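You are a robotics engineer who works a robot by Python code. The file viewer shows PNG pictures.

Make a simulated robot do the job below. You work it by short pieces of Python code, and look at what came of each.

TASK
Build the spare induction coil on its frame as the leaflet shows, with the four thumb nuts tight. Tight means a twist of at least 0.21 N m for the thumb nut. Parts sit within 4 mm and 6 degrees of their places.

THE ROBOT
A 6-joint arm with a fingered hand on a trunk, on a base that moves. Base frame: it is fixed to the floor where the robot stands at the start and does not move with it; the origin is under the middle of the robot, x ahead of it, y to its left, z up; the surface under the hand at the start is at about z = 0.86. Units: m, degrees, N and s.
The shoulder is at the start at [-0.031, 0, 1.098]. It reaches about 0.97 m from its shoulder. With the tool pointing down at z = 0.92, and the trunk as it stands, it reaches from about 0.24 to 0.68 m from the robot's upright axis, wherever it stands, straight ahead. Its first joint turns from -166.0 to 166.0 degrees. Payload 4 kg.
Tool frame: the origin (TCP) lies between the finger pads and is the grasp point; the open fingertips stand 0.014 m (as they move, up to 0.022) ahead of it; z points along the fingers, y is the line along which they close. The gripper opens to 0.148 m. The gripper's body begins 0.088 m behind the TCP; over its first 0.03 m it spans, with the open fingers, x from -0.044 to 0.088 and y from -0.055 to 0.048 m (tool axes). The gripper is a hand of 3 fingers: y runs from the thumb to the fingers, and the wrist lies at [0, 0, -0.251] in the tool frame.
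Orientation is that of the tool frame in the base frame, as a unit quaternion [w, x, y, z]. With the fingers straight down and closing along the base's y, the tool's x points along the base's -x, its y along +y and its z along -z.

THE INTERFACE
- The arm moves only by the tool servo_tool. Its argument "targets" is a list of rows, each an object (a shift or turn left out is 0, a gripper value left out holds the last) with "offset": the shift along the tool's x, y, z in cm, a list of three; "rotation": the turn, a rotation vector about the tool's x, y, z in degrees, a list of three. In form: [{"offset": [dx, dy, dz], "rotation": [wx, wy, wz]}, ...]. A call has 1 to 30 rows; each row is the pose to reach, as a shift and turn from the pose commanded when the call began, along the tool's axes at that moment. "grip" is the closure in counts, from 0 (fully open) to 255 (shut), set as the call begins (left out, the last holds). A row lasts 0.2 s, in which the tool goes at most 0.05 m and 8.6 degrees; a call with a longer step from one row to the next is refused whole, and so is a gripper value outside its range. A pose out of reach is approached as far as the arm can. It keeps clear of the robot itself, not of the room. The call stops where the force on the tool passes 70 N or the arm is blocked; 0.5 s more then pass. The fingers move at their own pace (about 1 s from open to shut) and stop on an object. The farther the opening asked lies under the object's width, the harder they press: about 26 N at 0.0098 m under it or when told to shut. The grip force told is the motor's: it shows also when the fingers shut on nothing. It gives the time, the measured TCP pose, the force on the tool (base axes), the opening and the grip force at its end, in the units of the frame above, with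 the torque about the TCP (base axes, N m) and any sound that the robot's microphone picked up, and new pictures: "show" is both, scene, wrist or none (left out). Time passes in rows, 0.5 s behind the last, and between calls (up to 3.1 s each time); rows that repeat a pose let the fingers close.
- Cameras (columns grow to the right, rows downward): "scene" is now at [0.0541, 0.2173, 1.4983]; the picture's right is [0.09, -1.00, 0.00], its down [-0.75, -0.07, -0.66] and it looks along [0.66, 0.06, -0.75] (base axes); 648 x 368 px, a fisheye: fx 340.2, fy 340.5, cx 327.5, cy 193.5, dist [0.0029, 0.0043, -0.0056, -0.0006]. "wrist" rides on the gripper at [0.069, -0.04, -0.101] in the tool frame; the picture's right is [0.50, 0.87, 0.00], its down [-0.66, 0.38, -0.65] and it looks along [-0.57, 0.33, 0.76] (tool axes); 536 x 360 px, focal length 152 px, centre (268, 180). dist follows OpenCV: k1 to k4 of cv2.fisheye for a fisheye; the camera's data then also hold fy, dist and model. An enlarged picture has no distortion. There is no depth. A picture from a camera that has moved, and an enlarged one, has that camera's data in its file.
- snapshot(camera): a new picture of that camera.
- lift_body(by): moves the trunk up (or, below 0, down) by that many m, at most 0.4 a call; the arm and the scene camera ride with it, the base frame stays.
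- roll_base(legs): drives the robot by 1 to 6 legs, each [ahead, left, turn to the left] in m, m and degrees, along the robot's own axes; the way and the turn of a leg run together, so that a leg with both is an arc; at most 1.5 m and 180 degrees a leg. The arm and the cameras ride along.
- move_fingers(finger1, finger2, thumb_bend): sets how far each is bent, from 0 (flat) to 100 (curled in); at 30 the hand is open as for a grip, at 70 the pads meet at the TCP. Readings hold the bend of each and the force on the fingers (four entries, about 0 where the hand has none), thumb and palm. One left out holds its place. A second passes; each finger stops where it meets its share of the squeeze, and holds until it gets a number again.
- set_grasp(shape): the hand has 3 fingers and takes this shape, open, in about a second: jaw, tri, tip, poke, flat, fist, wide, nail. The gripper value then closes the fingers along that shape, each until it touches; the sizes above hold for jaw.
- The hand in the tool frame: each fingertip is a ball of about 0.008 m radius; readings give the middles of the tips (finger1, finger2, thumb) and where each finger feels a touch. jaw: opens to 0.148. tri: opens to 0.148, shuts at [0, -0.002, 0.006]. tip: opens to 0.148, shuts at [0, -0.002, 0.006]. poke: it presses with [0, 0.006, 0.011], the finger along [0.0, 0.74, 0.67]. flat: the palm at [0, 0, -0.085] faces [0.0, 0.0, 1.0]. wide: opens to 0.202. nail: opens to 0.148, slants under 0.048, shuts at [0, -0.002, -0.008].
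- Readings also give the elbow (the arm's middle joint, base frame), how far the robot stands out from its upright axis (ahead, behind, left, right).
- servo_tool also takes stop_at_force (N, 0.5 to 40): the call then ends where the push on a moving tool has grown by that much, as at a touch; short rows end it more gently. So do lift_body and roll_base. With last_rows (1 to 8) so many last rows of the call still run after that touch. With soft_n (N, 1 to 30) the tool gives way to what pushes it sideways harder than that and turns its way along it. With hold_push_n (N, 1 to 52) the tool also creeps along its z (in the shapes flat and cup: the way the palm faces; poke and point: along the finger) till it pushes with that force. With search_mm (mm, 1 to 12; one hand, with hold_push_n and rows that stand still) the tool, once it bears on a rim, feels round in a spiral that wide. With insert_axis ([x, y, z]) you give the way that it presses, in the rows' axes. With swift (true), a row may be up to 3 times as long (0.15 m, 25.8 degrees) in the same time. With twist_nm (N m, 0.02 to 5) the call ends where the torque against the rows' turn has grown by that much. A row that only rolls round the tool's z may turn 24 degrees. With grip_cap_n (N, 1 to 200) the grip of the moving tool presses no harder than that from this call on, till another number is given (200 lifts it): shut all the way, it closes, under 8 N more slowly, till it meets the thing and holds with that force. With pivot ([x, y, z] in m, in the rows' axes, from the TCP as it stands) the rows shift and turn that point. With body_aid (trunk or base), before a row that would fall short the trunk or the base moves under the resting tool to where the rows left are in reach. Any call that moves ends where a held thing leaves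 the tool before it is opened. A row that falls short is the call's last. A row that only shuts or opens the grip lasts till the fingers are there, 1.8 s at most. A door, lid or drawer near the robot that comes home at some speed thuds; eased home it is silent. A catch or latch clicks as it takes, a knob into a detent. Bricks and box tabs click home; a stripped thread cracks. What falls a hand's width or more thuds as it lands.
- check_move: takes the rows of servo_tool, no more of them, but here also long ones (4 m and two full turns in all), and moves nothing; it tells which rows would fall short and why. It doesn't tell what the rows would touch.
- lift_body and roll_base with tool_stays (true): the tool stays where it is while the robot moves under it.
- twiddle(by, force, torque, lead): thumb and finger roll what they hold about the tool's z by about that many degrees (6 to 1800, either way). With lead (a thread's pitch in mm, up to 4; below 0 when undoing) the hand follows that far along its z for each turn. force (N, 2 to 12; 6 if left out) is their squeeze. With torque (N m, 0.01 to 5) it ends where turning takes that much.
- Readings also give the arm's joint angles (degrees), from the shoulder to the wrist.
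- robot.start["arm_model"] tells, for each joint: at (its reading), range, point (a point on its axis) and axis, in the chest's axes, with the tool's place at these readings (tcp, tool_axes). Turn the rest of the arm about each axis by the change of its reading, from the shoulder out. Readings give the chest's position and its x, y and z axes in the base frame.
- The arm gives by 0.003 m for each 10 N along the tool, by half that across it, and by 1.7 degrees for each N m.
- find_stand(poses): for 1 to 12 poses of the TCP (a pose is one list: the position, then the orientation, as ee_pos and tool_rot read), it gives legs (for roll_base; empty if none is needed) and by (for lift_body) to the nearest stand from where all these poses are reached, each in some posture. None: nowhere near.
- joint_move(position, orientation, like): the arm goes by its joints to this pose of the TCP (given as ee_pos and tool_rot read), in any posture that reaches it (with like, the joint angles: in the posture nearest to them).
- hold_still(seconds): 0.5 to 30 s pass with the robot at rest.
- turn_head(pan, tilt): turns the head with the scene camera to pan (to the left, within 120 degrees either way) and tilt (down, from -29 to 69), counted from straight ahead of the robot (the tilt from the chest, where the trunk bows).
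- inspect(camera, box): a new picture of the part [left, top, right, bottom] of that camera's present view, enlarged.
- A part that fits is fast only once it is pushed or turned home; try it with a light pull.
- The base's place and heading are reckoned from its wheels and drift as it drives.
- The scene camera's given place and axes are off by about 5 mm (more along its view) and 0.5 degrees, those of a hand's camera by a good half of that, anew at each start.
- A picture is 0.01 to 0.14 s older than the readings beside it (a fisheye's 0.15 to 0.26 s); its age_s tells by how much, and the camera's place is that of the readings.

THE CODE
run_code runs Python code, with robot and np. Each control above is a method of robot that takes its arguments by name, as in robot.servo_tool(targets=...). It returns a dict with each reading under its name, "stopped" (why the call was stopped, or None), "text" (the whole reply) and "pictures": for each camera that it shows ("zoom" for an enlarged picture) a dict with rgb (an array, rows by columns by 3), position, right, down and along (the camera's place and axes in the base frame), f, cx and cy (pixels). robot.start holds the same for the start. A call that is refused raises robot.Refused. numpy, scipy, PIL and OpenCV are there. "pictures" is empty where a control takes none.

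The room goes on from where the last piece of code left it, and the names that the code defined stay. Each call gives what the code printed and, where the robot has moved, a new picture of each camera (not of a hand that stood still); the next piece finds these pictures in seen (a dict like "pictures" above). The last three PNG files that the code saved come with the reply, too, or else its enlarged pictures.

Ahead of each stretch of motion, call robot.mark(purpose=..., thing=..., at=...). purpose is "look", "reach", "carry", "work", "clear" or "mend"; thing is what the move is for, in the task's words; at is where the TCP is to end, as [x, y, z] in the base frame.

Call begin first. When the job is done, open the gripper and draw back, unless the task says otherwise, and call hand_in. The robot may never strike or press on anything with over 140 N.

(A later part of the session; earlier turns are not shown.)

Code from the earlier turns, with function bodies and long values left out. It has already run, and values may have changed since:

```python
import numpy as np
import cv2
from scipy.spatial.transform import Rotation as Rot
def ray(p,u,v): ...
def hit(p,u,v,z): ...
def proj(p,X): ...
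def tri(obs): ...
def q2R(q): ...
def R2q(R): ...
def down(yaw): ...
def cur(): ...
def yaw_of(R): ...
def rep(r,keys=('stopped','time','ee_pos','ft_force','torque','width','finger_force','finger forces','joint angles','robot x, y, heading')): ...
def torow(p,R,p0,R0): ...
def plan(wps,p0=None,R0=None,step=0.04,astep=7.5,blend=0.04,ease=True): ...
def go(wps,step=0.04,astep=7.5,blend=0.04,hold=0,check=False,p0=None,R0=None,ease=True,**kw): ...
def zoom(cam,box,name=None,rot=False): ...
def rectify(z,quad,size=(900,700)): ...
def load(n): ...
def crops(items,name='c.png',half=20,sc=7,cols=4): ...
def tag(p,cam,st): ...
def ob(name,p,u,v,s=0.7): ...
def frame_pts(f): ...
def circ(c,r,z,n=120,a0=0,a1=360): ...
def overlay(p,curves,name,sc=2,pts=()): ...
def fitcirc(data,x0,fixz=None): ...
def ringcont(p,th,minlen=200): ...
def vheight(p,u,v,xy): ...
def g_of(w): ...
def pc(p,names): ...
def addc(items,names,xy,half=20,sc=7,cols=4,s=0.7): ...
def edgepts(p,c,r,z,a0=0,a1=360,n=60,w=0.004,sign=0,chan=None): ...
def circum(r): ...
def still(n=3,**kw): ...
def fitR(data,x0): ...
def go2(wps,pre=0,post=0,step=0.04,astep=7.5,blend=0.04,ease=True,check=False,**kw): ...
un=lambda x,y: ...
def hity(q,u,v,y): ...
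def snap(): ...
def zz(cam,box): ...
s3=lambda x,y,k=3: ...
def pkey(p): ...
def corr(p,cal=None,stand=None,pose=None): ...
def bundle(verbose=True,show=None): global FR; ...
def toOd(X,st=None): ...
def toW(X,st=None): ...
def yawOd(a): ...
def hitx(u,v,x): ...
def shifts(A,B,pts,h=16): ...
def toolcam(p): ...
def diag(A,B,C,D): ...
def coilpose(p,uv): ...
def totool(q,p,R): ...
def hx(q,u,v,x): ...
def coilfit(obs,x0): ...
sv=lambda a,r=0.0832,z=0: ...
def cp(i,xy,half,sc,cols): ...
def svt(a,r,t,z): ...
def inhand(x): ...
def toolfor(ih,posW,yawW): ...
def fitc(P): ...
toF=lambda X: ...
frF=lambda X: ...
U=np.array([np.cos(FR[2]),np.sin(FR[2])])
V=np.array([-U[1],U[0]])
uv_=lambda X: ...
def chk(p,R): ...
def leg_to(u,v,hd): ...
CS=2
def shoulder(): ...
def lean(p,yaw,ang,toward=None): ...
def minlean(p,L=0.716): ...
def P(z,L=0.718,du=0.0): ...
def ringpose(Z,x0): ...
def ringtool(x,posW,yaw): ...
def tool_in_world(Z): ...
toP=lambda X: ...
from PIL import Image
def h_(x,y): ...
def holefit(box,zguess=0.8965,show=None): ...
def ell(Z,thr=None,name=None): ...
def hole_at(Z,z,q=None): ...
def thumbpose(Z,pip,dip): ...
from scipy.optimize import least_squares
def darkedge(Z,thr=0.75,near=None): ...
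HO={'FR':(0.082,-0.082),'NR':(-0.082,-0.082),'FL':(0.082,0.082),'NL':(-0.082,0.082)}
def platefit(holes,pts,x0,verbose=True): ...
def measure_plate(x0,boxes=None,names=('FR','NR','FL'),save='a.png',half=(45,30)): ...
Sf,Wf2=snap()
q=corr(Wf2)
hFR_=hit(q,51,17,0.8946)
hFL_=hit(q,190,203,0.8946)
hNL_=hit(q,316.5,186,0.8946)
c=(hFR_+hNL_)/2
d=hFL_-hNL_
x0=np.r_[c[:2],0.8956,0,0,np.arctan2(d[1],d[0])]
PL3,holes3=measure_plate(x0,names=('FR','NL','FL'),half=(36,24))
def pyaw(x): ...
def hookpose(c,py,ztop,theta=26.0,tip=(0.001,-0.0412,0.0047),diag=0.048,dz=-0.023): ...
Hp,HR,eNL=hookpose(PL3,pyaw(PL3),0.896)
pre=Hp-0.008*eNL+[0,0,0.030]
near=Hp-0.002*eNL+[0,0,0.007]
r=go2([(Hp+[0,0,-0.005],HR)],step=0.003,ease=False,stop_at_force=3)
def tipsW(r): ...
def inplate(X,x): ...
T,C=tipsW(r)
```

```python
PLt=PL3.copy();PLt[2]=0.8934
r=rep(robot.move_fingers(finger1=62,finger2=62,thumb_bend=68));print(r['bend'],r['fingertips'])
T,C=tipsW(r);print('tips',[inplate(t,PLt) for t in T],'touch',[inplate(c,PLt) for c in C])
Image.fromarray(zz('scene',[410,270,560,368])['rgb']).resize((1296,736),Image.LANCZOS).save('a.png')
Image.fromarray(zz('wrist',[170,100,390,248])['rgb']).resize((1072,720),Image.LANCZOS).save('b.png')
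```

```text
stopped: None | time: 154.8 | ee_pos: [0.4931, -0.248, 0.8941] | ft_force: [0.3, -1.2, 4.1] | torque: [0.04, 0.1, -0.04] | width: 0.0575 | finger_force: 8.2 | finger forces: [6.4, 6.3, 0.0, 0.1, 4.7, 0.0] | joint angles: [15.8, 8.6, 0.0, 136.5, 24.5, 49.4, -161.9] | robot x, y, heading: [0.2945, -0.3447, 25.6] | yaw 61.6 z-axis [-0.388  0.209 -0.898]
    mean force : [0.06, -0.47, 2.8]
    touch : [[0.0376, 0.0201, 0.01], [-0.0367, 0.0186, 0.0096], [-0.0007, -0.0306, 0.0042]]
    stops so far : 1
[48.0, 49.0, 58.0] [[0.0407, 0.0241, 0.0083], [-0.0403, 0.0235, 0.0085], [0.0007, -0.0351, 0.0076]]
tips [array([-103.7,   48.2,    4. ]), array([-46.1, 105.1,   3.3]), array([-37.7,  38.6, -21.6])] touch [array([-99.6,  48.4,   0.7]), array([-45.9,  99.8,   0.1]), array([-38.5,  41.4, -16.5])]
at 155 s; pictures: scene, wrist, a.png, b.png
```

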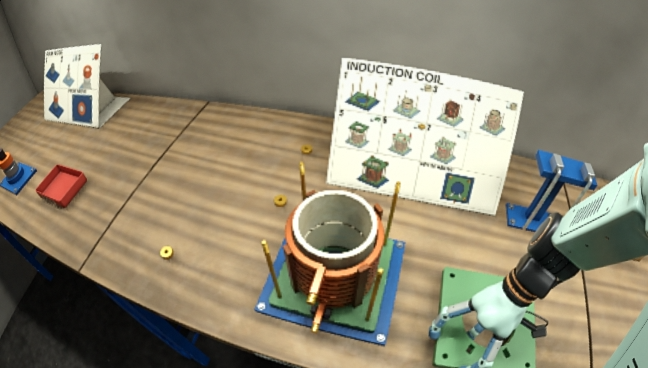

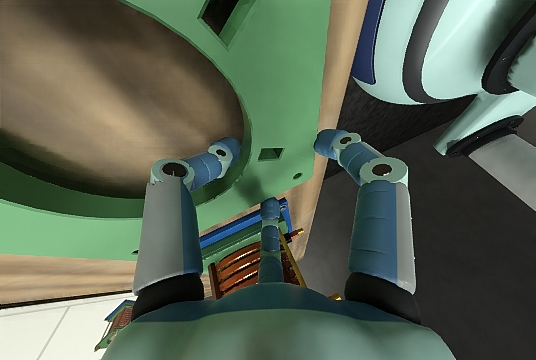

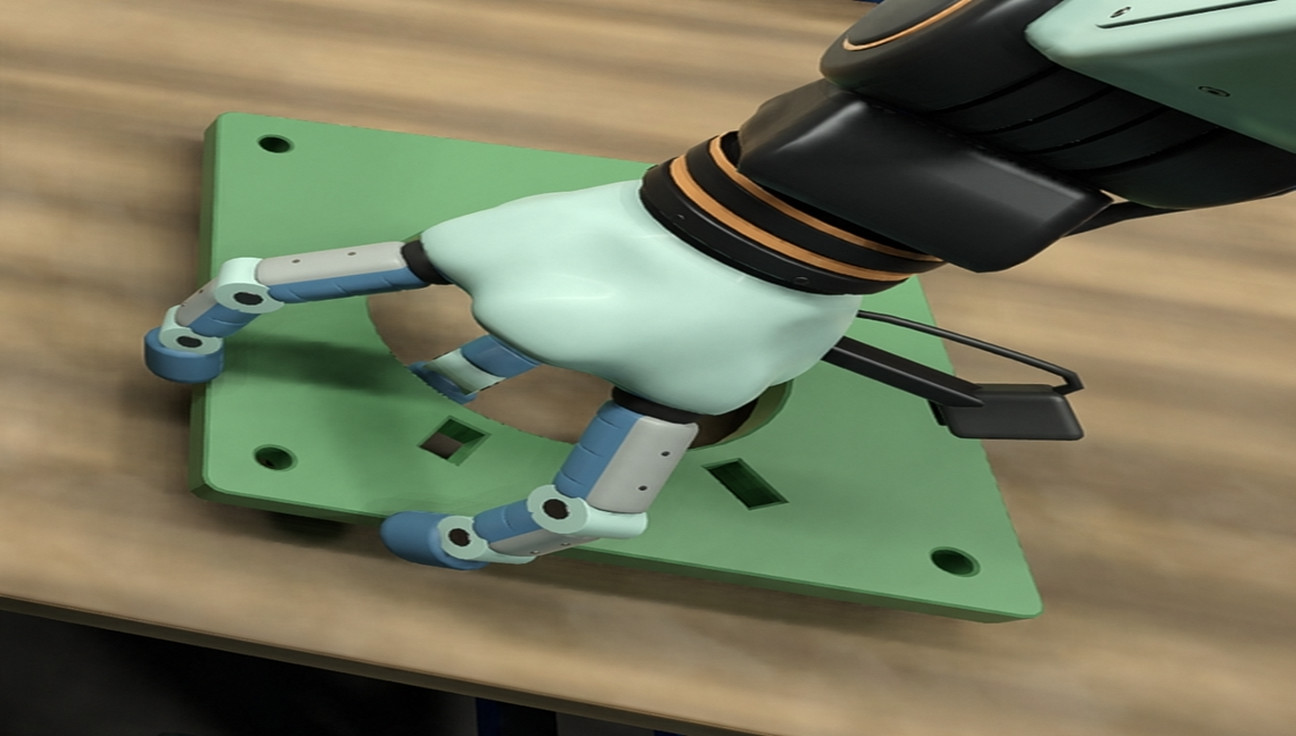

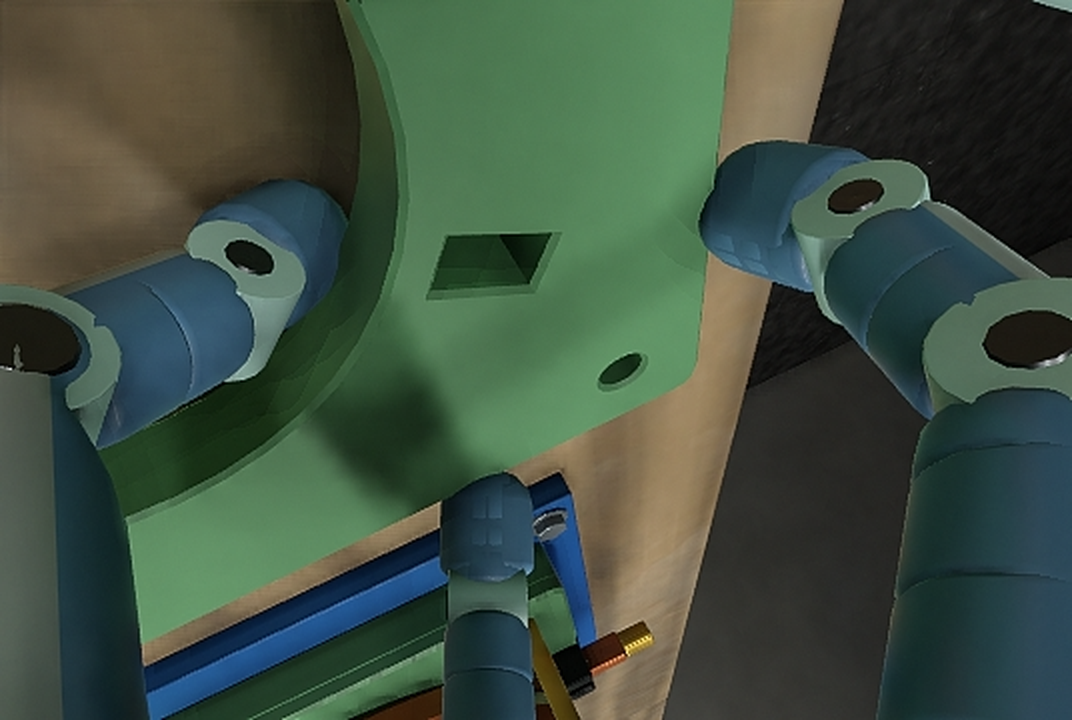

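```python
robot.mark(purpose='carry',thing='top plate',at=[0.44,0.062,1.064])
p,R=cur()
r=go2([(p+[0,0,0.016],R*Rot.from_euler('x',-3,degrees=True))],pre=1,post=2,step=0.003,ease=False);print(r['bend'],r['fingertips'])
T,C=tipsW(r);print('tips',[inplate(t,PLt) for t in T],'touch',[inplate(c,PLt) for c in C])
Image.fromarray(zz('scene',[410,260,560,368])['rgb']).resize((1296,736),Image.LANCZOS).save('a.png')
Image.fromarray(zz('wrist',[170,100,390,248])['rgb']).resize((1072,720),Image.LANCZOS).save('b.png')
```

```text
stopped: stopped in row 9: the held thing left the tool; the commanded pose is now the measured one | time: 156.9 | ee_pos: [0.4932, -0.2505, 0.9079] | ft_force: [1.5, -1.5, 0.0] | torque: [-0.01, 0.0, -0.04] | width: 0.045 | finger_force: 0.9 | finger forces: [0.0, 0.0, 0.0, 0.1, 1.9, 0.0] | joint angles: [17.0, 8.1, 0.0, 134.8, 24.1, 54.2, -161.8] | robot x, y, heading: [0.2944, -0.3447, 25.6] | yaw 61.5 z-axis [-0.422  0.225 -0.878]
    mean force : [0.85, -1.74, -0.33]
    touch : [None, None, [0.0003, -0.0266, 0.0109]]
    joints allow a turn about the tool's z of : [330.0, -10.0]
    stops so far : 1
    stopped in row 9 : the held thing left the tool; the commanded pose is now the measured one
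[53.0, 53.0, 59.0] [[0.0327, 0.0175, 0.0091], [-0.0336, 0.0183, 0.0092], [0.0001, -0.0324, 0.0076]]
tips [array([-94.8,  47.6,  15.2]), array([-48.3,  94.9,  14.9]), array([-40.4,  38.9,  -7.7])] touch [None, None, array([-45.2,  43.5,  -7.8])]
at 157 s; pictures: scene, wrist, a.png, b.png
```

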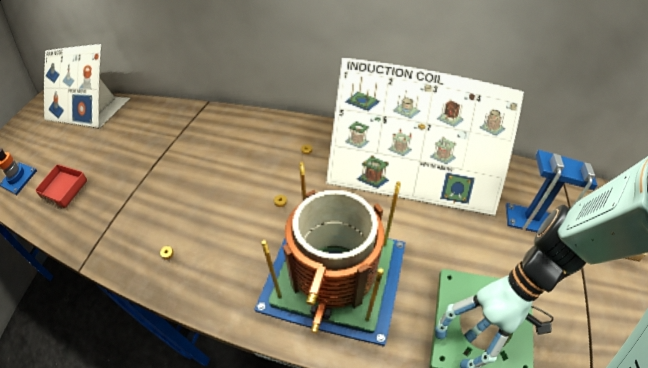

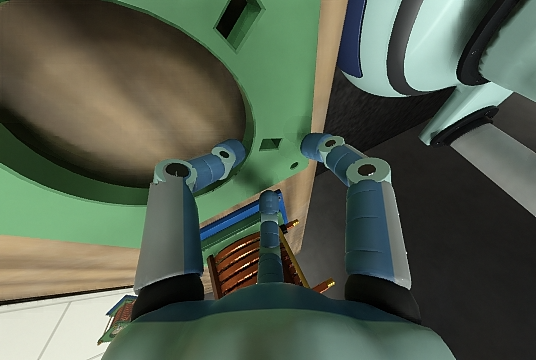

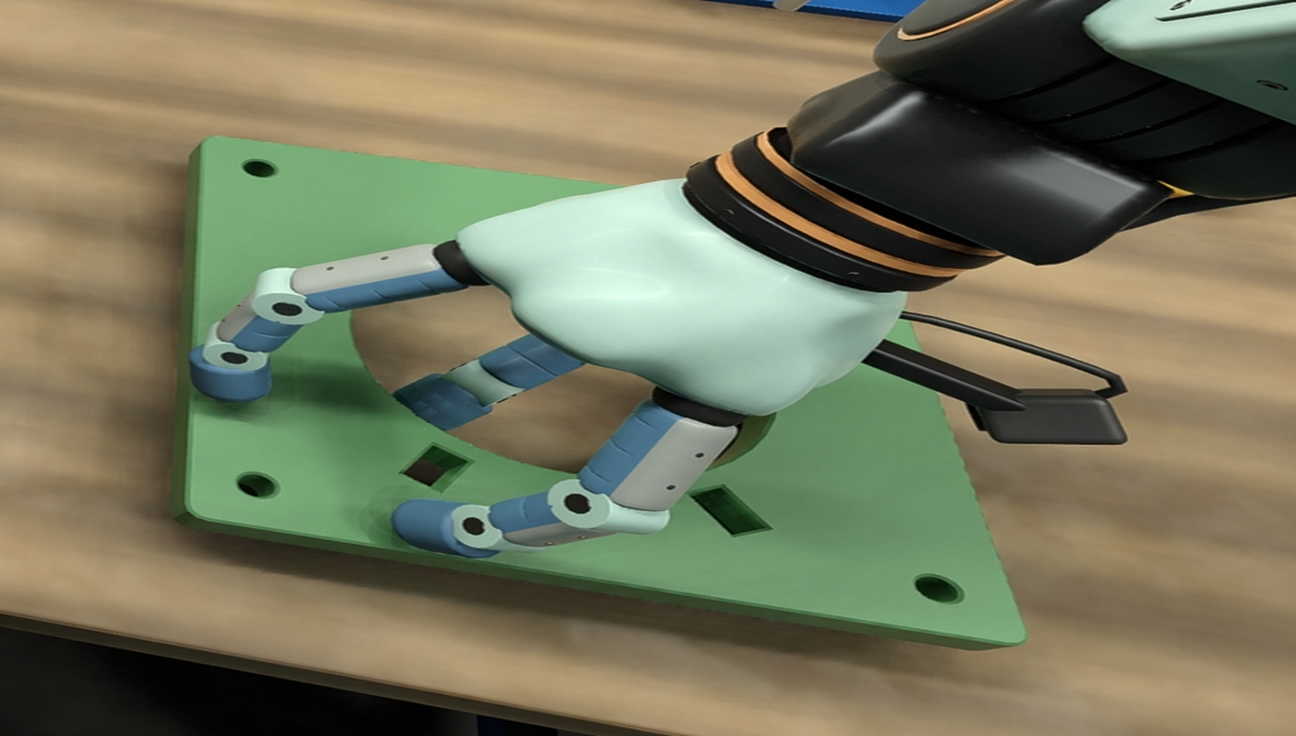

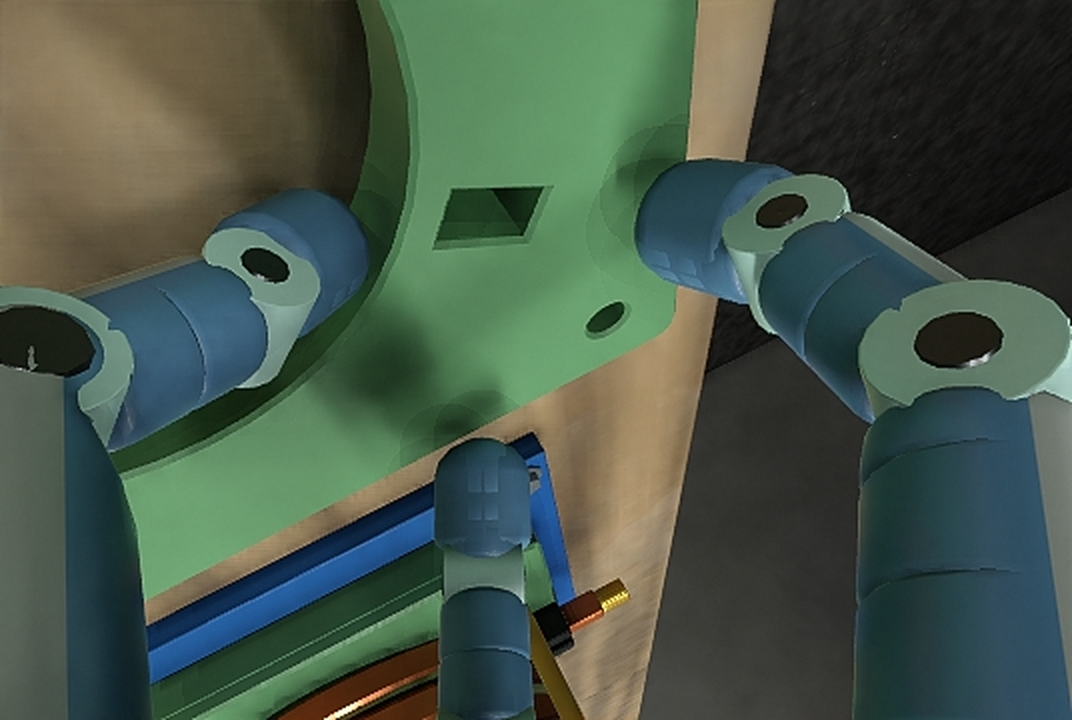

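```python
cN=toOd(np.r_[PL3[:2],0.8934]+0.007*eNL)
Rg=down(yawOd(pyaw(PL3)+60))
ty=Rg.apply([0,1,0])
A=cN+0.010*ty; A[2]=0.928
print(A)
robot.mark(purpose='mend',thing='top plate',at=[float(x) for x in A])
p,R=cur()
r=go2([(p-0.014*eNL+[0,0,0.022],R*Rot.from_rotvec(0.2*(R.inv()*Rg).as_rotvec())),(A,Rg)],step=0.025,astep=7,blend=0.02)
print(r['bend'],r['fingertips'])
```

```text
[ 0.5488 -0.2826  0.928 ]
stopped: None | time: 158.6 | ee_pos: [0.5485, -0.2815, 0.9298] | ft_force: [-0.2, -0.4, -0.2] | torque: [0.01, 0.01, 0.01] | width: 0.0412 | finger_force: 0.2 | finger forces: [0.1, 0.0, 0.0, 0.0, 0.0, 0.0] | joint angles: [11.2, -4.9, 0.0, 140.0, 3.7, 35.4, -155.1] | robot x, y, heading: [0.2944, -0.3447, 25.6] | yaw 76.8 z-axis [-0.002  0.003 -1.   ]
    joints allow a turn about the tool's z of : [320.0, -10.0]
    stops so far : 1
[53.0, 53.0, 61.0] [[0.0327, 0.0175, 0.0091], [-0.0336, 0.0183, 0.0092], [-0.0003, -0.0284, 0.0068]]
at 159 s; pictures: scene, wrist
```

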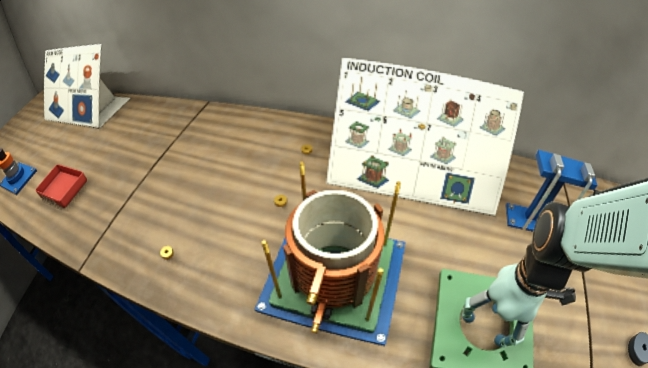

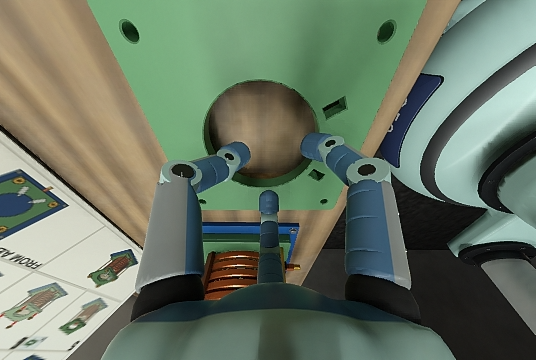

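```python
r=rep(robot.set_grasp(shape='flat'));print(r['bend'],r['fingertips'])
r=rep(robot.move_fingers(thumb_bend=0));print(r['bend'],r['fingertips'])
r2=robot.check_move(targets=[{'offset':[0,0,0]}]);print(r2['text'])
Image.fromarray(zz('wrist',[110,100,400,295])['rgb']).resize((1072,720),Image.LANCZOS).save('a.png')
```

```text
stopped: None | time: 159.5 | ee_pos: [0.5481, -0.2812, 0.9296] | ft_force: [-0.1, 0.2, -0.2] | torque: [0.03, 0.0, 0.02] | width: 0.1421 | finger_force: 0.1 | finger forces: [0.0, 0.0, 0.1, 0.0, 0.0, 0.0] | joint angles: [11.1, -4.9, 0.0, 140.1, 3.6, 35.4, -155.0] | robot x, y, heading: [0.2944, -0.3447, 25.6] | yaw 76.8 z-axis [-0.002  0.003 -1.   ]
    stops so far : 1
[61.0, 60.0, 79.0] [[0.0135, 0.0133, 0.0136], [-0.0165, 0.0082, 0.0147], [0.0004, 0.0318, -0.0082]]
stopped: None | time: 160.8 | ee_pos: [0.5481, -0.2812, 0.9296] | ft_force: [-0.4, -0.3, -0.4] | torque: [-0.02, 0.05, 0.02] | width: 0.0345 | finger_force: 0.0 | finger forces: [0.0, 0.1, 0.0, 0.0, 0.1, 0.0] | joint angles: [11.2, -4.9, 0.0, 140.1, 3.6, 35.4, -155.0] | robot x, y, heading: [0.2944, -0.3447, 25.6] | yaw 76.8 z-axis [-0.002  0.003 -1.   ]
    mean force : [-0.12, 0.13, -0.1]
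    stops so far : 1
[61.0, 60.0, 68.0] [[0.0134, 0.0111, 0.0154], [-0.0165, 0.0082, 0.0147], [0.0005, -0.0361, 0.0157]]
every row is in reach
fingertips at the last pose, as now bent (base frame): [[0.533, -0.291, 0.913], [0.544, -0.264, 0.913], [0.583, -0.29, 0.912]]
at 161 s; pictures: scene, wrist, a.png
```

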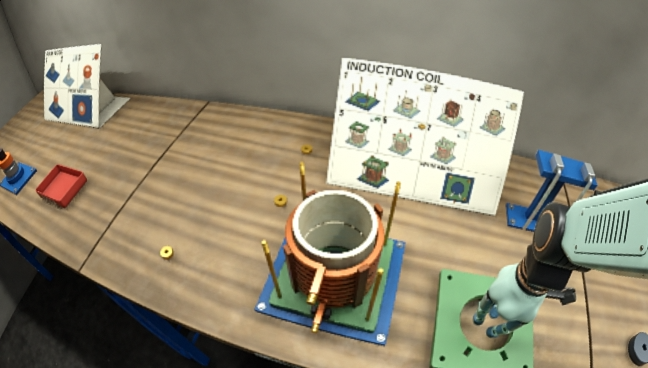

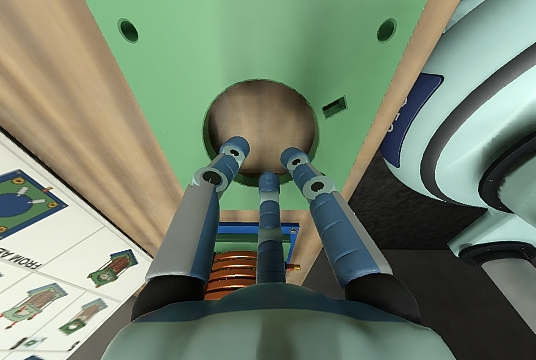

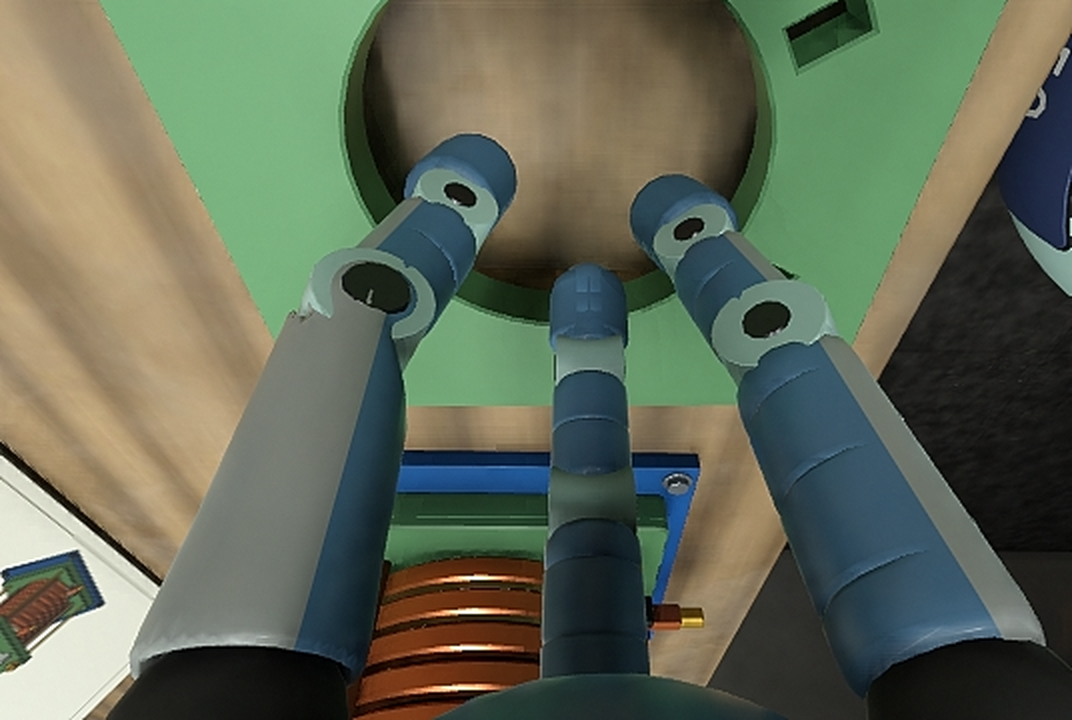

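```python
Sh,Wh=snap()
x0=PL3.copy();x0[:3]+=0.007*eNL
PL4,holes4=measure_plate(x0,names=('FR','NR','FL'),half=(36,24))
Rg=down(yawOd(pyaw(PL4)+60));ty=Rg.apply([0,1,0])
G=toOd(PL4[:3])+0.020*ty;G[2]=0.8893;print(G,cur()[0])
```

```text
plate c [ 0.5509 -0.3083  0.8924] yaw 17.93 normal(u,v) deg [-10.66 -12.78] rms 18.546
  in tool [ 0.0316 -0.0113  0.0371]  corners z [np.float64(0.8915), np.float64(0.8587), np.float64(0.926), np.float64(0.8933)]
[ 0.5322 -0.3102  0.8893] [ 0.5481 -0.2812  0.9296]
at 161 s; pictures: a.png
```

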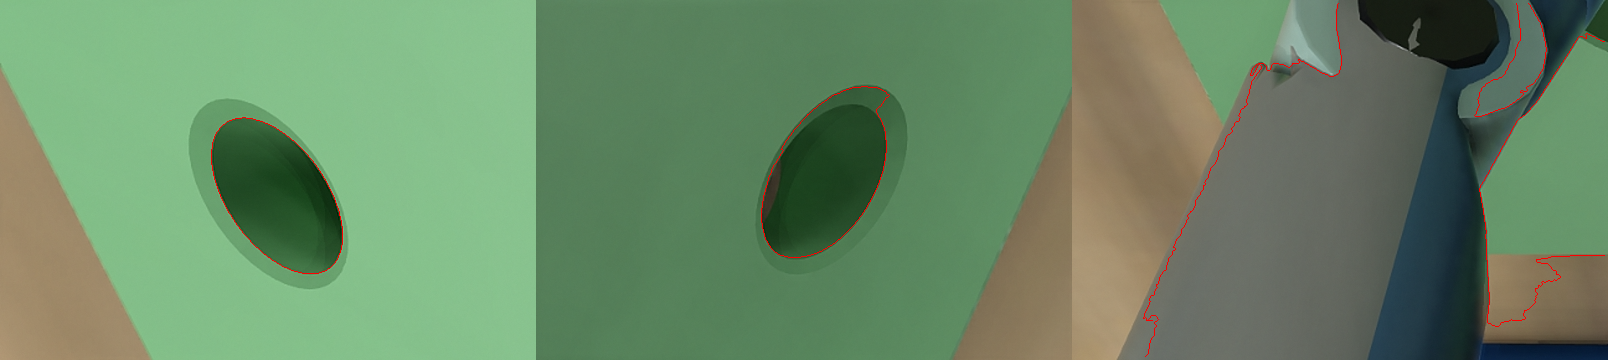

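```python
from scipy.ndimage import map_coordinates, gaussian_filter1d
def darkedge(Z,thr=0.68,near=None):
    g=cv2.GaussianBlur(np.array(Z['rgb'],np.uint8)[:,:,1],(0,0),1.0).astype(float);H,Wd=g.shape
    u,v=[int(np.clip(x,0,m-1)) for x,m in zip(near,(Wd,H))]
    rgb=np.array(Z['rgb'],float);green=(rgb[:,:,1]>rgb[:,:,0]*1.2)&(rgb[:,:,1]>rgb[:,:,2]*1.15)
    bg=np.percentile(g[green],60);m=(g<thr*bg).astype(np.uint8)
    n,l,s,c=cv2.connectedComponentsWithStats(m)
    i=min([i for i in range(1,n) if s[i,4]>100],key=lambda i:np.hypot(c[i,0]-u,c[i,1]-v))
    cs,_=cv2.findContours((l==i).astype(np.uint8),cv2.RETR_EXTERNAL,cv2.CHAIN_APPROX_NONE)
    e=max(cs,key=len)[:,0,:].astype(float)
    return e[(e[:,0]>2)&(e[:,1]>2)&(e[:,0]<Wd-3)&(e[:,1]<H-3)]
def greenness(Z):
    a=cv2.GaussianBlur(np.array(Z['rgb'],np.float32),(0,0),0.8)
    return (a[:,:,1]-np.maximum(a[:,:,0],a[:,:,2]))/(a[:,:,1]+5)
HALF=0.099
def sidepts(Zs,x,w=14,sides=((0,1),(0,-1),(1,1),(1,-1))):
    R=Rot.from_rotvec(x[3:6]);out=[]
    for Z in Zs:
        q=corr(Z);Gm=greenness(Z);H,Wd=Gm.shape
        for ax,sg in sides:
            for t in np.linspace(-0.088,0.088,45):
                X=np.zeros(3);X[ax]=sg*HALF;X[1-ax]=t;Xo=X.copy();Xo[ax]+=sg*0.001;Xt=X.copy();Xt[1-ax]+=0.001
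                P=R.apply([X,Xo,Xt])+x[:3]
                if (P[0]-q['position'])@q['along']<0.02: continue
                uv=proj(q,P);tg=uv[2]-uv[0];n=np.array([-tg[1],tg[0]])/np.linalg.norm(tg)
                if n@(uv[1]-uv[0])<0:n=-n
                s=np.arange(-w-4,w+4.1,0.5);pp=uv[0]+s[:,None]*n
                if pp[:,0].min()<1 or pp[:,1].min()<1 or pp[:,0].max()>Wd-2 or pp[:,1].max()>H-2: continue
                pr=map_coordinates(Gm,[pp[:,1],pp[:,0]],order=1);d=-gaussian_filter1d(pr,2,order=1);i=8+np.argmax(d[8:-8])
                if pr[i-8:i-4].mean()>0.17 and pr[i+4:i+9].mean()<0.03: out.append((Z,ax,sg,pp[i]))
    return out
def platefit2(holes,sp,x0,half=None,verbose=True):
    pre=[]
    for Z,n,e in holes:
        q=corr(Z);e=e[::max(1,len(e)//40)];pre.append((q,n,np.array([ray(q,u,v) for u,v in e])))
    Q={id(Z):corr(Z) for Z,_,_,_ in sp}
    O=np.array([Q[id(Z)]['position'] for Z,_,_,_ in sp]);D=np.array([ray(Q[id(Z)],*uv) for Z,_,_,uv in sp]);AX=np.array([a[1] for a in sp]);SGN=np.array([a[2] for a in sp])
    def res(x):
        R=Rot.from_rotvec(x[3:6]);out=[]
        for q,n,Dh in pre:
            o=R.inv().apply(q['position']-x[:3]);d=R.inv().apply(Dh);t=(-0.001-o[2])/d[:,2];P=o+d*t[:,None]
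            out.append((np.linalg.norm(P[:,:2]-HO[n],axis=1)-0.00473)*1000*0.6)
        o=R.inv().apply(O-x[:3]);d=R.inv().apply(D);P=o+d*((-0.001-o[:,2])/d[:,2])[:,None]
        out.append((P[np.arange(len(P)),AX]*SGN-x[6])*1000*0.5*np.abs(d[:,2])/0.6)
        out.append([(x[6]-(half or HALF))*(1e5 if half else 1e2)])
        return np.concatenate(out)
    r=least_squares(res,np.r_[x0[:6],HALF],loss='cauchy',f_scale=0.2,x_scale=[1,1,1,10,10,10,1]);x=r.x
    R=Rot.from_rotvec(x[3:6]);nz=R.apply([0,0,1]);p,Rt=cur()
    if verbose:
        print('plate c',x[:3].round(4),'yaw %.2f'%pyaw(x),'normal(u,v) deg',np.degrees([nz[:2]@U[:2],nz[:2]@V[:2]]).round(2),'half %.4f'%x[6],'med',np.median(abs(r.fun)).round(3),'n',[int(((AX==a)&(SGN==s)).sum()) for a,s in ((0,1),(0,-1),(1,1),(1,-1))])
        ni=Rt.inv().apply(nz)
        print('  in tool',(Rt.inv().apply(toOd(x[:3])-p)*1000).round(1),'tilt in tool',np.degrees(ni[:2]).round(2),' corners z',[round(float((R.apply(np.r_[HO[n],0])+x[:3])[2]),4) for n in HO])
    return x[:6]
def measure_plate(x0,names=('FR','NR'),half=None,save='a.png',hw=(45,30),w=24):
    W_=tag(robot.snapshot(camera='wrist')['pictures']['wrist'],'wrist',CS);q=corr(W_)
    R=Rot.from_rotvec(x0[3:6]);holes=[]
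    for n in names:
        X=R.apply(np.r_[HO[n],0])+x0[:3];u,v=proj(q,X)[0]
        l=int(np.clip(u-hw[0],0,536-2*hw[0]));t=int(np.clip(v-hw[1],0,360-2*hw[1]))
        Z=zz('wrist',[l,t,l+2*hw[0],t+2*hw[1]]);holes.append((Z,n,darkedge(Z,near=proj(corr(Z),X)[0])))
    Zs=[zz('wrist',[l,t,l+180,t+121]) for t in (0,121) for l in (0,178,356)]+[zz('wrist',[l,200,l+180,321]) for l in (88,268)]
    x=platefit2(holes,sidepts(Zs,x0,w),x0,half,False);sp=sidepts(Zs,x,8);x=platefit2(holes,sp,x,half)
    if save:
        im=cv2.resize(np.array(W_['rgb']),None,fx=2,fy=2,interpolation=cv2.INTER_CUBIC)
        for Z,pts_ in [(h[0],h[2][::6]) for h in holes]+[(s[0],[s[3]]) for s in sp]:
            qz=corr(Z)
            for uv in pts_:
                u,v=(proj(q,qz['position']+ray(qz,*uv))[0]+0.5)*2-0.5;cv2.circle(im,(int(round(u)),int(round(v))),1,(255,0,0),-1)
        Image.fromarray(im).save(save)
    return x
PL4=measure_plate(x0)
Rg=down(yawOd(pyaw(PL4)+60));ty=Rg.apply([0,1,0])
G=toOd(PL4[:3])+0.020*ty;G[2]=0.8893;print(G,cur()[0])
```

```text
plate c [ 0.5569 -0.2787  0.8975] yaw 17.09 normal(u,v) deg [-0.05 -0.17] half 0.1000 med 0.028 n [33, 33, 50, 0]
  in tool [  1.4 -10.4  32.1] tilt in tool [0.03 0.14]  corners z [0.8973, 0.8971, 0.8978, 0.8976]
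[ 0.5383 -0.2803  0.8893] [ 0.5481 -0.2812  0.9296]
at 161 s; pictures: a.png
```

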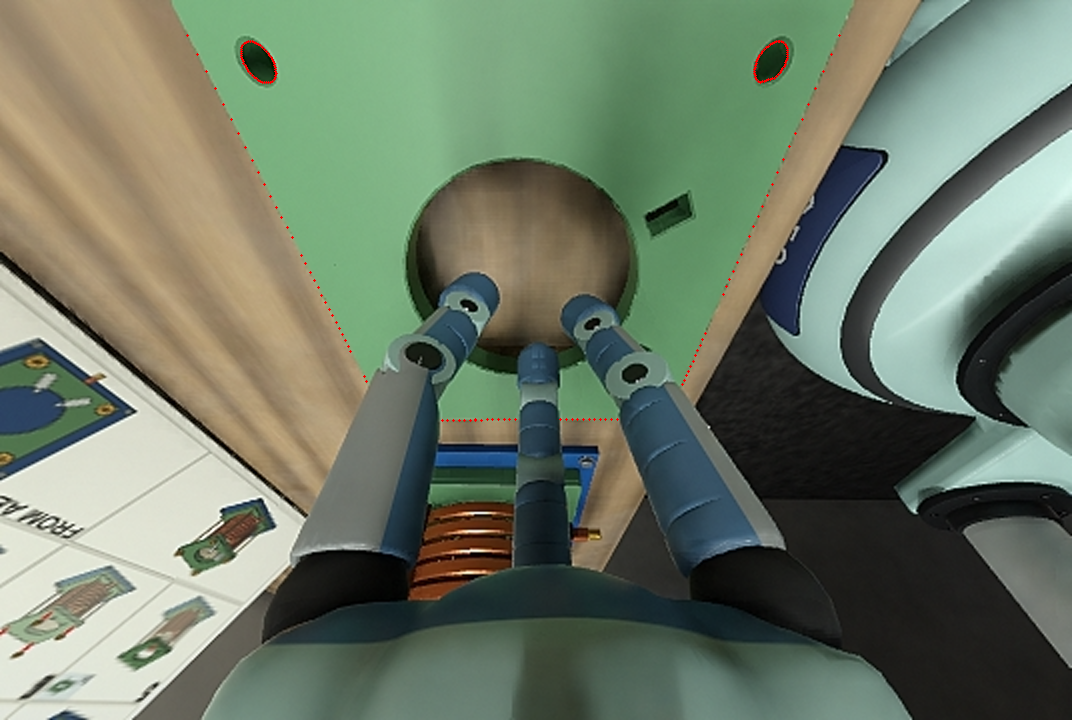

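```python
HALF=0.100
robot.mark(purpose='reach',thing='top plate',at=[float(x) for x in G])
tg=np.array([-0.03,1.2,3.87])
rows=[{'offset':[float(tg[0]*a),float(tg[1]*a),float(tg[2]*b)]} for a,b in [(0.5,0.2),(0.9,0.55),(1,0.85),(1,1)]]
r=rep(robot.servo_tool(targets=rows,grip_cap_n=2));print(r['bend'],r['fingertips'])
if not r['stopped'] and abs(r['ft_force'][2])<3:
    r=rep(robot.move_fingers(thumb_bend=0));print(r['bend'],r['fingertips'])
```

```text
stopped: None | time: 162.1 | ee_pos: [0.5374, -0.2784, 0.8889] | ft_force: [0.0, -0.4, -0.4] | torque: [0.02, -0.01, 0.02] | width: 0.057 | finger_force: 0.1 | finger forces: [0.1, 0.0, 0.0, 0.0, 0.1, 0.0] | joint angles: [9.5, 0.3, 0.0, 143.8, 4.1, 26.5, -154.1] | robot x, y, heading: [0.2944, -0.3447, 25.6] | yaw 76.8 z-axis [-0.002  0.003 -1.   ]
    joints allow a turn about the tool's z of : [320.0, -20.0]
    stops so far : 1
[61.0, 60.0, 30.0] [[0.0134, 0.0111, 0.0154], [-0.0165, 0.0082, 0.0147], [0.0, -0.0592, 0.0133]]
stopped: None | time: 163.4 | ee_pos: [0.5374, -0.2784, 0.8891] | ft_force: [-0.4, -0.5, -1.5] | torque: [0.01, 0.01, -0.01] | width: 0.0688 | finger_force: 0.2 | finger forces: [0.0, 0.1, 0.0, 0.0, 0.5, 0.1] | joint angles: [9.5, 0.2, 0.0, 143.8, 4.1, 26.5, -154.1] | robot x, y, heading: [0.2944, -0.3447, 25.6] | yaw 76.8 z-axis [-0.002  0.003 -1.   ]
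    mean force : [0.13, -0.06, 0.15]
    touch : [None, None, [-0.0002, -0.0782, 0.0105]]
    stops so far : 1
[61.0, 60.0, 33.0] [[0.0134, 0.0111, 0.0154], [-0.0165, 0.0082, 0.0147], [-0.0002, -0.0712, 0.0096]]
at 163 s; pictures: scene, wrist
```

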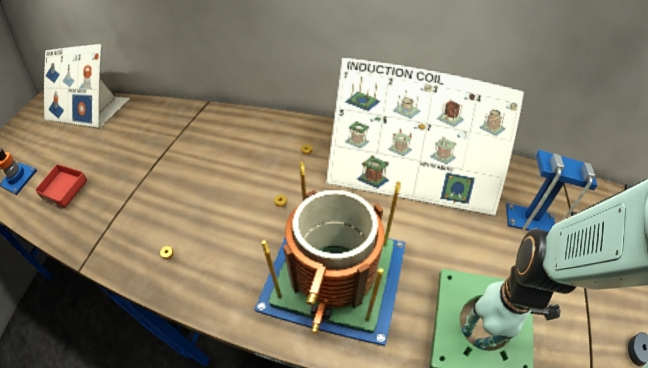

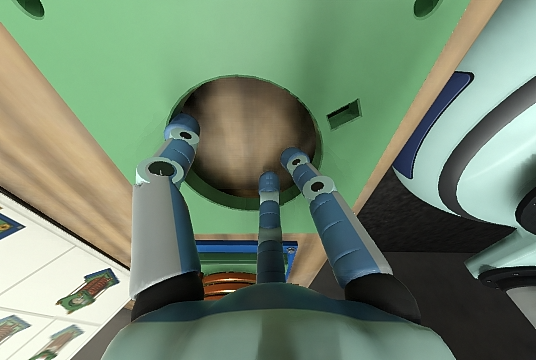

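```python
r=rep(robot.move_fingers(finger1=0,finger2=0));print(r['bend'],r['fingertips'])
r=still(2,grip_cap_n=200);print(r['bend'],r['fingertips'])
```

```text
stopped: None | time: 164.7 | ee_pos: [0.5369, -0.2783, 0.8889] | ft_force: [-2.3, 0.0, -0.6] | torque: [0.0, 0.06, -0.03] | width: 0.0713 | finger_force: 0.6 | finger forces: [0.0, 0.0, 0.0, 0.1, 1.9, 0.1] | joint angles: [9.5, 0.3, 0.0, 143.8, 4.2, 26.6, -154.2] | robot x, y, heading: [0.2944, -0.3447, 25.6] | yaw 76.8 z-axis [-0.004  0.002 -1.   ]
    mean force : [-1.46, 0.31, -0.35]
    touch : [None, None, [-0.0008, -0.0789, 0.009]]
    stops so far : 1
[57.0, 57.0, 34.0] [[0.0214, 0.0113, 0.0166], [-0.02, 0.0123, 0.0164], [-0.0002, -0.0712, 0.0096]]
stopped: None | time: 165.6 | ee_pos: [0.5378, -0.2782, 0.889] | ft_force: [1.8, 0.5, 0.2] | torque: [-0.05, 0.33, -0.18] | width: 0.0736 | finger_force: 21.1 | finger forces: [9.4, 13.7, 0.0, 0.0, 19.2, 0.0] | joint angles: [9.7, 0.5, 0.0, 143.3, 4.5, 27.2, -154.4] | robot x, y, heading: [0.2945, -0.3447, 25.6] | yaw 76.4 z-axis [-0.014  0.004 -1.   ]
    mean force : [-1.14, -0.14, 0.38]
    touch : [[0.0328, 0.0217, -0.0043], [-0.0318, 0.0203, -0.0041], [-0.0036, -0.08, 0.0058]]
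    joints allow a turn about the tool's z of : [320.0, -20.0]
    stops so far : 1
[57.0, 55.0, 35.0] [[0.0223, 0.0118, 0.0162], [-0.0242, 0.0114, 0.0169], [0.0002, -0.0724, 0.0072]]
at 166 s; pictures: scene, wrist
```

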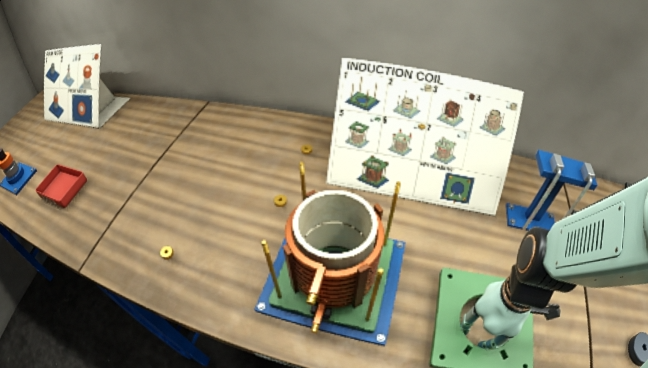

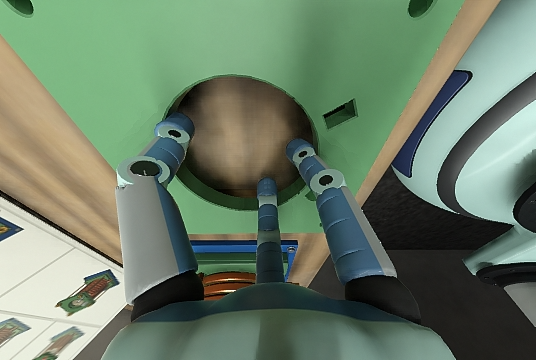

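```python
Si,Wi=snap()
Za=zz('wrist',[100,100,235,200]);Zb=zz('wrist',[265,115,400,215])
Image.fromarray(np.vstack([Za['rgb'],Zb['rgb']])).resize((1072,1440),Image.LANCZOS).save('b.png')
def discs(Z):
    a=np.array(Z['rgb'],float);m=((a.max(2)<62)&(a.max(2)-a.min(2)<22)).astype(np.uint8);m=cv2.morphologyEx(m,cv2.MORPH_OPEN,np.ones((3,3),np.uint8))
    n,l,s,c=cv2.connectedComponentsWithStats(m);return sorted([(int(s[i,4]),c[i].round(1)) for i in range(1,n) if s[i,4]>120],key=lambda t:-t[0])
def onplane(Z,uv,n,off):
    t=toolcam(Z);d=ray(t,*uv);return t['position']+d*(off-t['position']@n)/(d@n)
for Z,n,a in [(Za,np.array([1.,0,0]),np.array([0,-1.,0])),(Zb,np.array([.5,-.866,0]),np.array([.866,.5,0]))]:
    D=discs(Z);print(D)
    P=[onplane(Z,D[0][1],n,0.0105),onplane(Z,D[1][1],n,0.0085)]
    print([(round(X@a,4),round(X[2],4)) for X in P],'middle link slant %.1f'%np.degrees(np.arctan2((P[1]-P[0])@a,P[1][2]-P[0][2])))
```

```text
[(12205, array([392.6, 265.6])), (6240, array([333.8,  44.6])), (4545, array([187.7, 246.1])), (886, array([294. , 120.5])), (567, array([268.2, 334.5])), (461, array([322.3, 193.3]))]
[(np.float64(0.0472), np.float64(-0.0424)), (np.float64(0.0763), np.float64(0.0128))] middle link slant 27.8
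[(18896, array([465. , 293.8])), (8491, array([ 90.9, 226.2])), (7766, array([160.9,  56.6])), (1437, array([243.4, 234.3])), (521, array([160.4, 140.2])), (368, array([161.6, 242.1])), (210, array([246. ,   4.3]))]
[(np.float64(0.0563), np.float64(-0.0622)), (np.float64(0.0141), np.float64(-0.0238))] middle link slant -47.7
at 166 s; pictures: b.png
```

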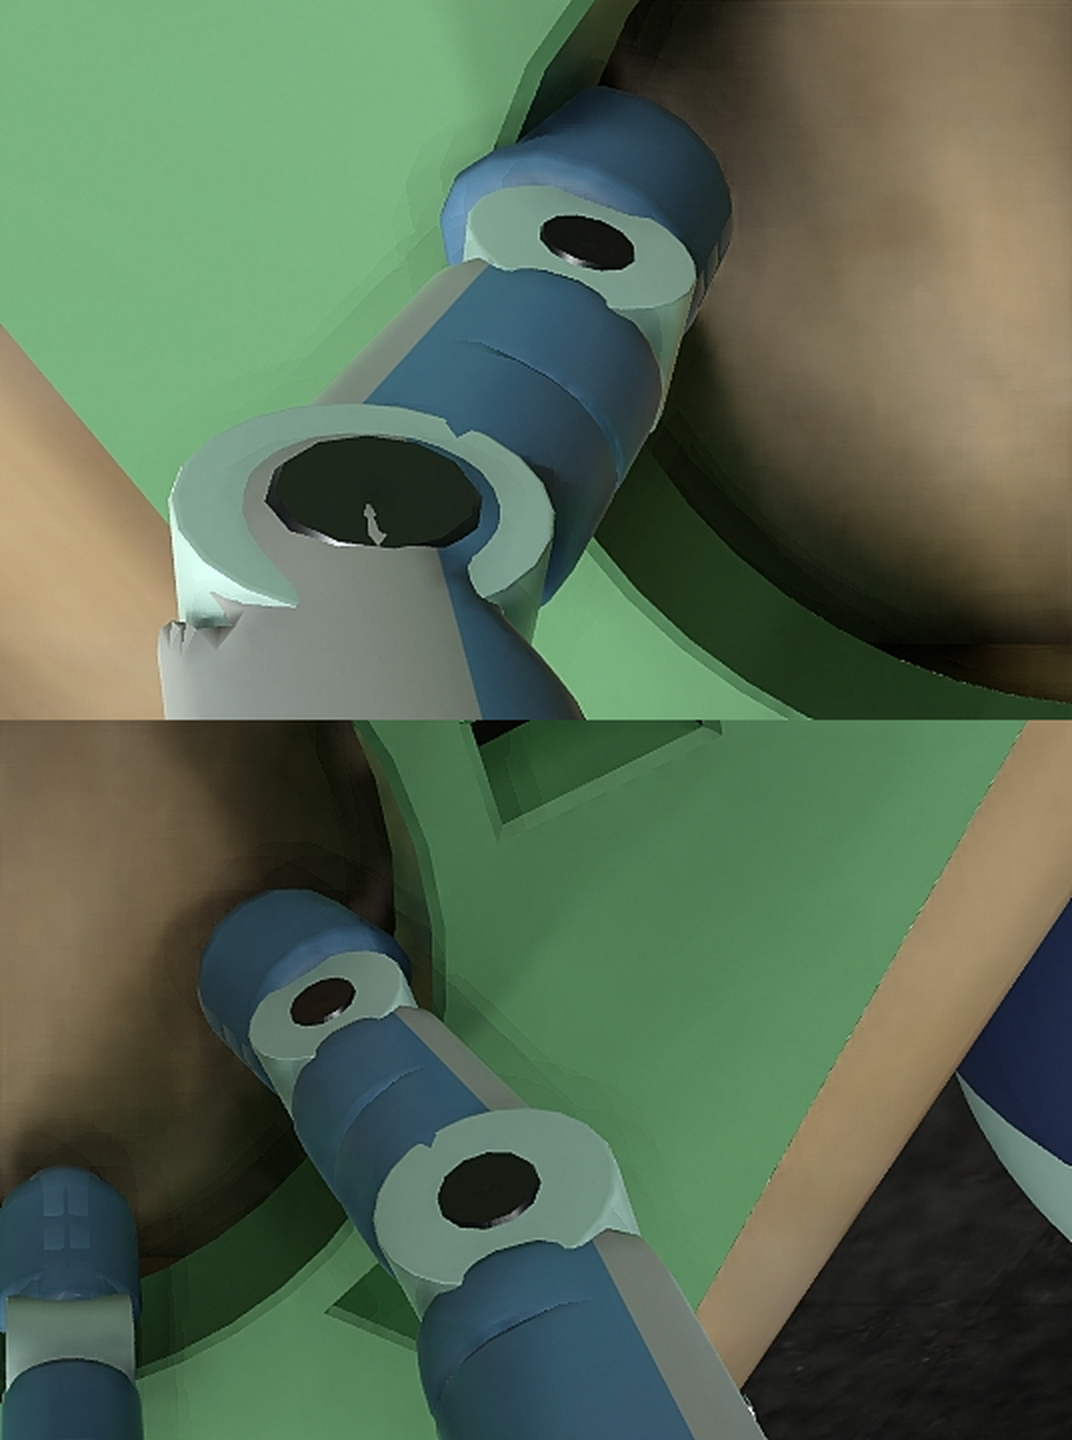

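```python
for Z,n,a,pip,dip,tip in [(Za,np.array([1.,0,0]),np.array([0,-1.,0]),(187.7,246.1),(294,120.5),(0.0724,0.0072)),(Zb,np.array([.5,-.866,0]),np.array([.866,.5,0]),(243.4,234.3),(160.4,140.2),(0.0252,0.0162))]:
  for o1,o2 in [(0.0105,0.0085),(0.0095,0.008),(0.009,0.009)]:
    P=[onplane(Z,pip,n,o1),onplane(Z,dip,n,o2)]
    print([(round(float(X@a),4),round(float(X[2]),4)) for X in P],'L2 %.4f'%np.hypot((P[1]-P[0])@a,P[1][2]-P[0][2]),'middle slant %.1f'%np.degrees(np.arctan2((P[1]-P[0])@a,P[1][2]-P[0][2])),'distal %.1f'%np.degrees(np.arctan2(tip[0]-P[1]@a,tip[1]-P[1][2])))
PL5=measure_plate(PL4+np.r_[0.004,-0.001,-0.001,0,0,0],half=0.1)
```

```text
[(0.0676, -0.0516), (0.0708, -0.0171)] L2 0.0346 middle slant 5.3 distal 3.8
[(0.068, -0.0507), (0.071, -0.0164)] L2 0.0344 middle slant 5.0 distal 3.4
[(0.0682, -0.0503), (0.0705, -0.0179)] L2 0.0325 middle slant 4.1 distal 4.2
[(0.0382, -0.042), (0.0311, -0.0071)] L2 0.0357 middle slant -11.5 distal -14.2
[(0.0382, -0.041), (0.031, -0.0063)] L2 0.0355 middle slant -11.7 distal -14.6
[(0.0383, -0.0406), (0.0311, -0.0078)] L2 0.0335 middle slant -12.2 distal -13.9
plate c [ 0.5606 -0.278   0.8968] yaw 16.65 normal(u,v) deg [-0.15 -0.22] half 0.1000 med 0.051 n [18, 26, 66, 0]
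  in tool [  0.2 -24.3  -8.2] tilt in tool [0.2  0.85]  corners z [0.8968, 0.8963, 0.8974, 0.8969]
at 166 s; pictures: a.png
```

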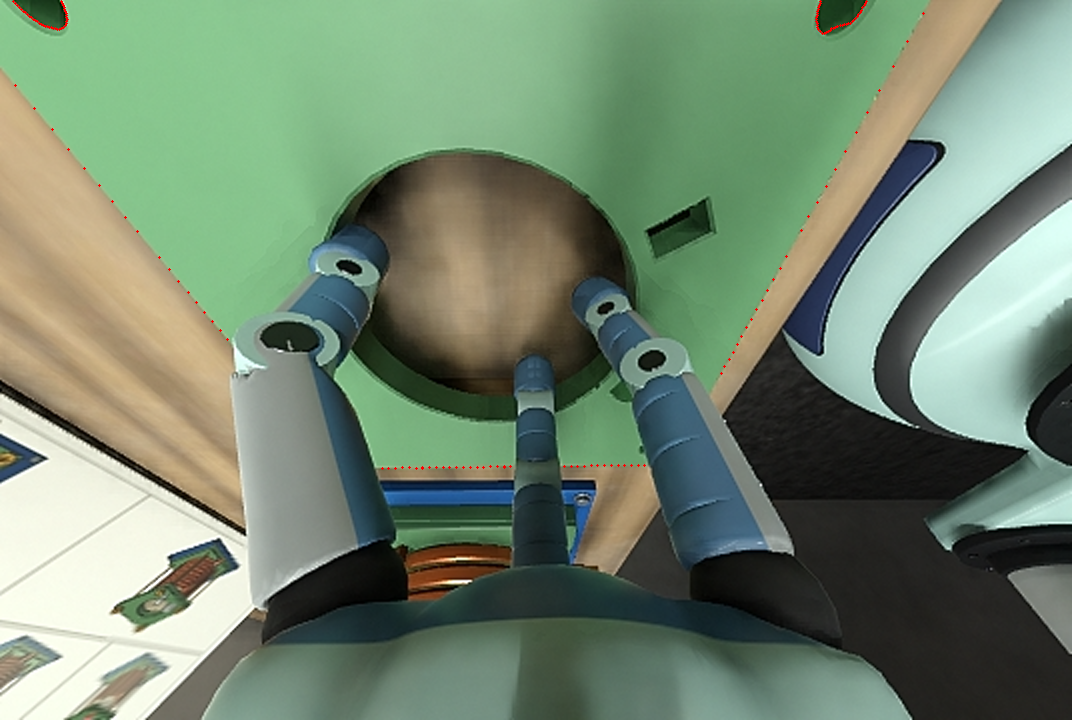

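```python
robot.mark(purpose='reach',thing='top plate',at=[0.5378,-0.2782,0.891])
rows=[{'rotation':[-a,0,0]} for a in (1.5,4,6.5,8.7,10,10)]
r=rep(robot.servo_tool(targets=rows,pivot=[0,-0.012,0.0]));print(r['bend'],r['fingertips'])
PL6=measure_plate(PL5,half=0.1)
P_=PL6.copy();P_[2]-=0.003
T,C=tipsW(r);print('tips',[inplate(t,P_) for t in T],'touch',[inplate(c,P_) for c in C])
```

```text
stopped: None | time: 167.2 | ee_pos: [0.5372, -0.2781, 0.8921] | ft_force: [-1.1, 0.2, 1.4] | torque: [-0.12, -0.33, 0.16] | width: 0.0782 | finger_force: 20.1 | finger forces: [5.9, 13.3, 0.0, 0.0, 19.9, 0.0] | joint angles: [13.4, 4.4, 0.0, 137.6, 10.9, 37.5, -163.7] | robot x, y, heading: [0.2944, -0.3447, 25.6] | yaw 76.7 z-axis [-0.16   0.044 -0.986]
    touch : [[0.0262, 0.0206, 0.0162], [-0.0341, 0.0181, 0.0033], [-0.001, -0.0818, -0.0127]]
    joints allow a turn about the tool's z of : [330.0, -10.0]
    stops so far : 1
[56.0, 55.0, 39.0] [[0.021, 0.0124, 0.0152], [-0.0271, 0.0099, 0.0163], [0.0002, -0.0772, 0.004]]
Traceback (most recent call last):
  File "code138", line 4, in <module>
    PL6=measure_plate(PL5,half=0.1)
  File "code133", line 60, in measure_plate
    Z=zz('wrist',[l,t,l+2*hw[0],t+2*hw[1]]);holes.append((Z,n,darkedge(Z,near=proj(corr(Z),X)[0])))
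                                                              ~~~~~~~~^^^^^^^^^^^^^^^^^^^^^^^^^^^
  File "code133", line 8, in darkedge
    i=min([i for i in range(1,n) if s[i,4]>100],key=lambda i:np.hypot(c[i,0]-u,c[i,1]-v))
ValueError: min() iterable argument is empty
at 167 s; pictures: scene, wrist, 347_zoom.png
```

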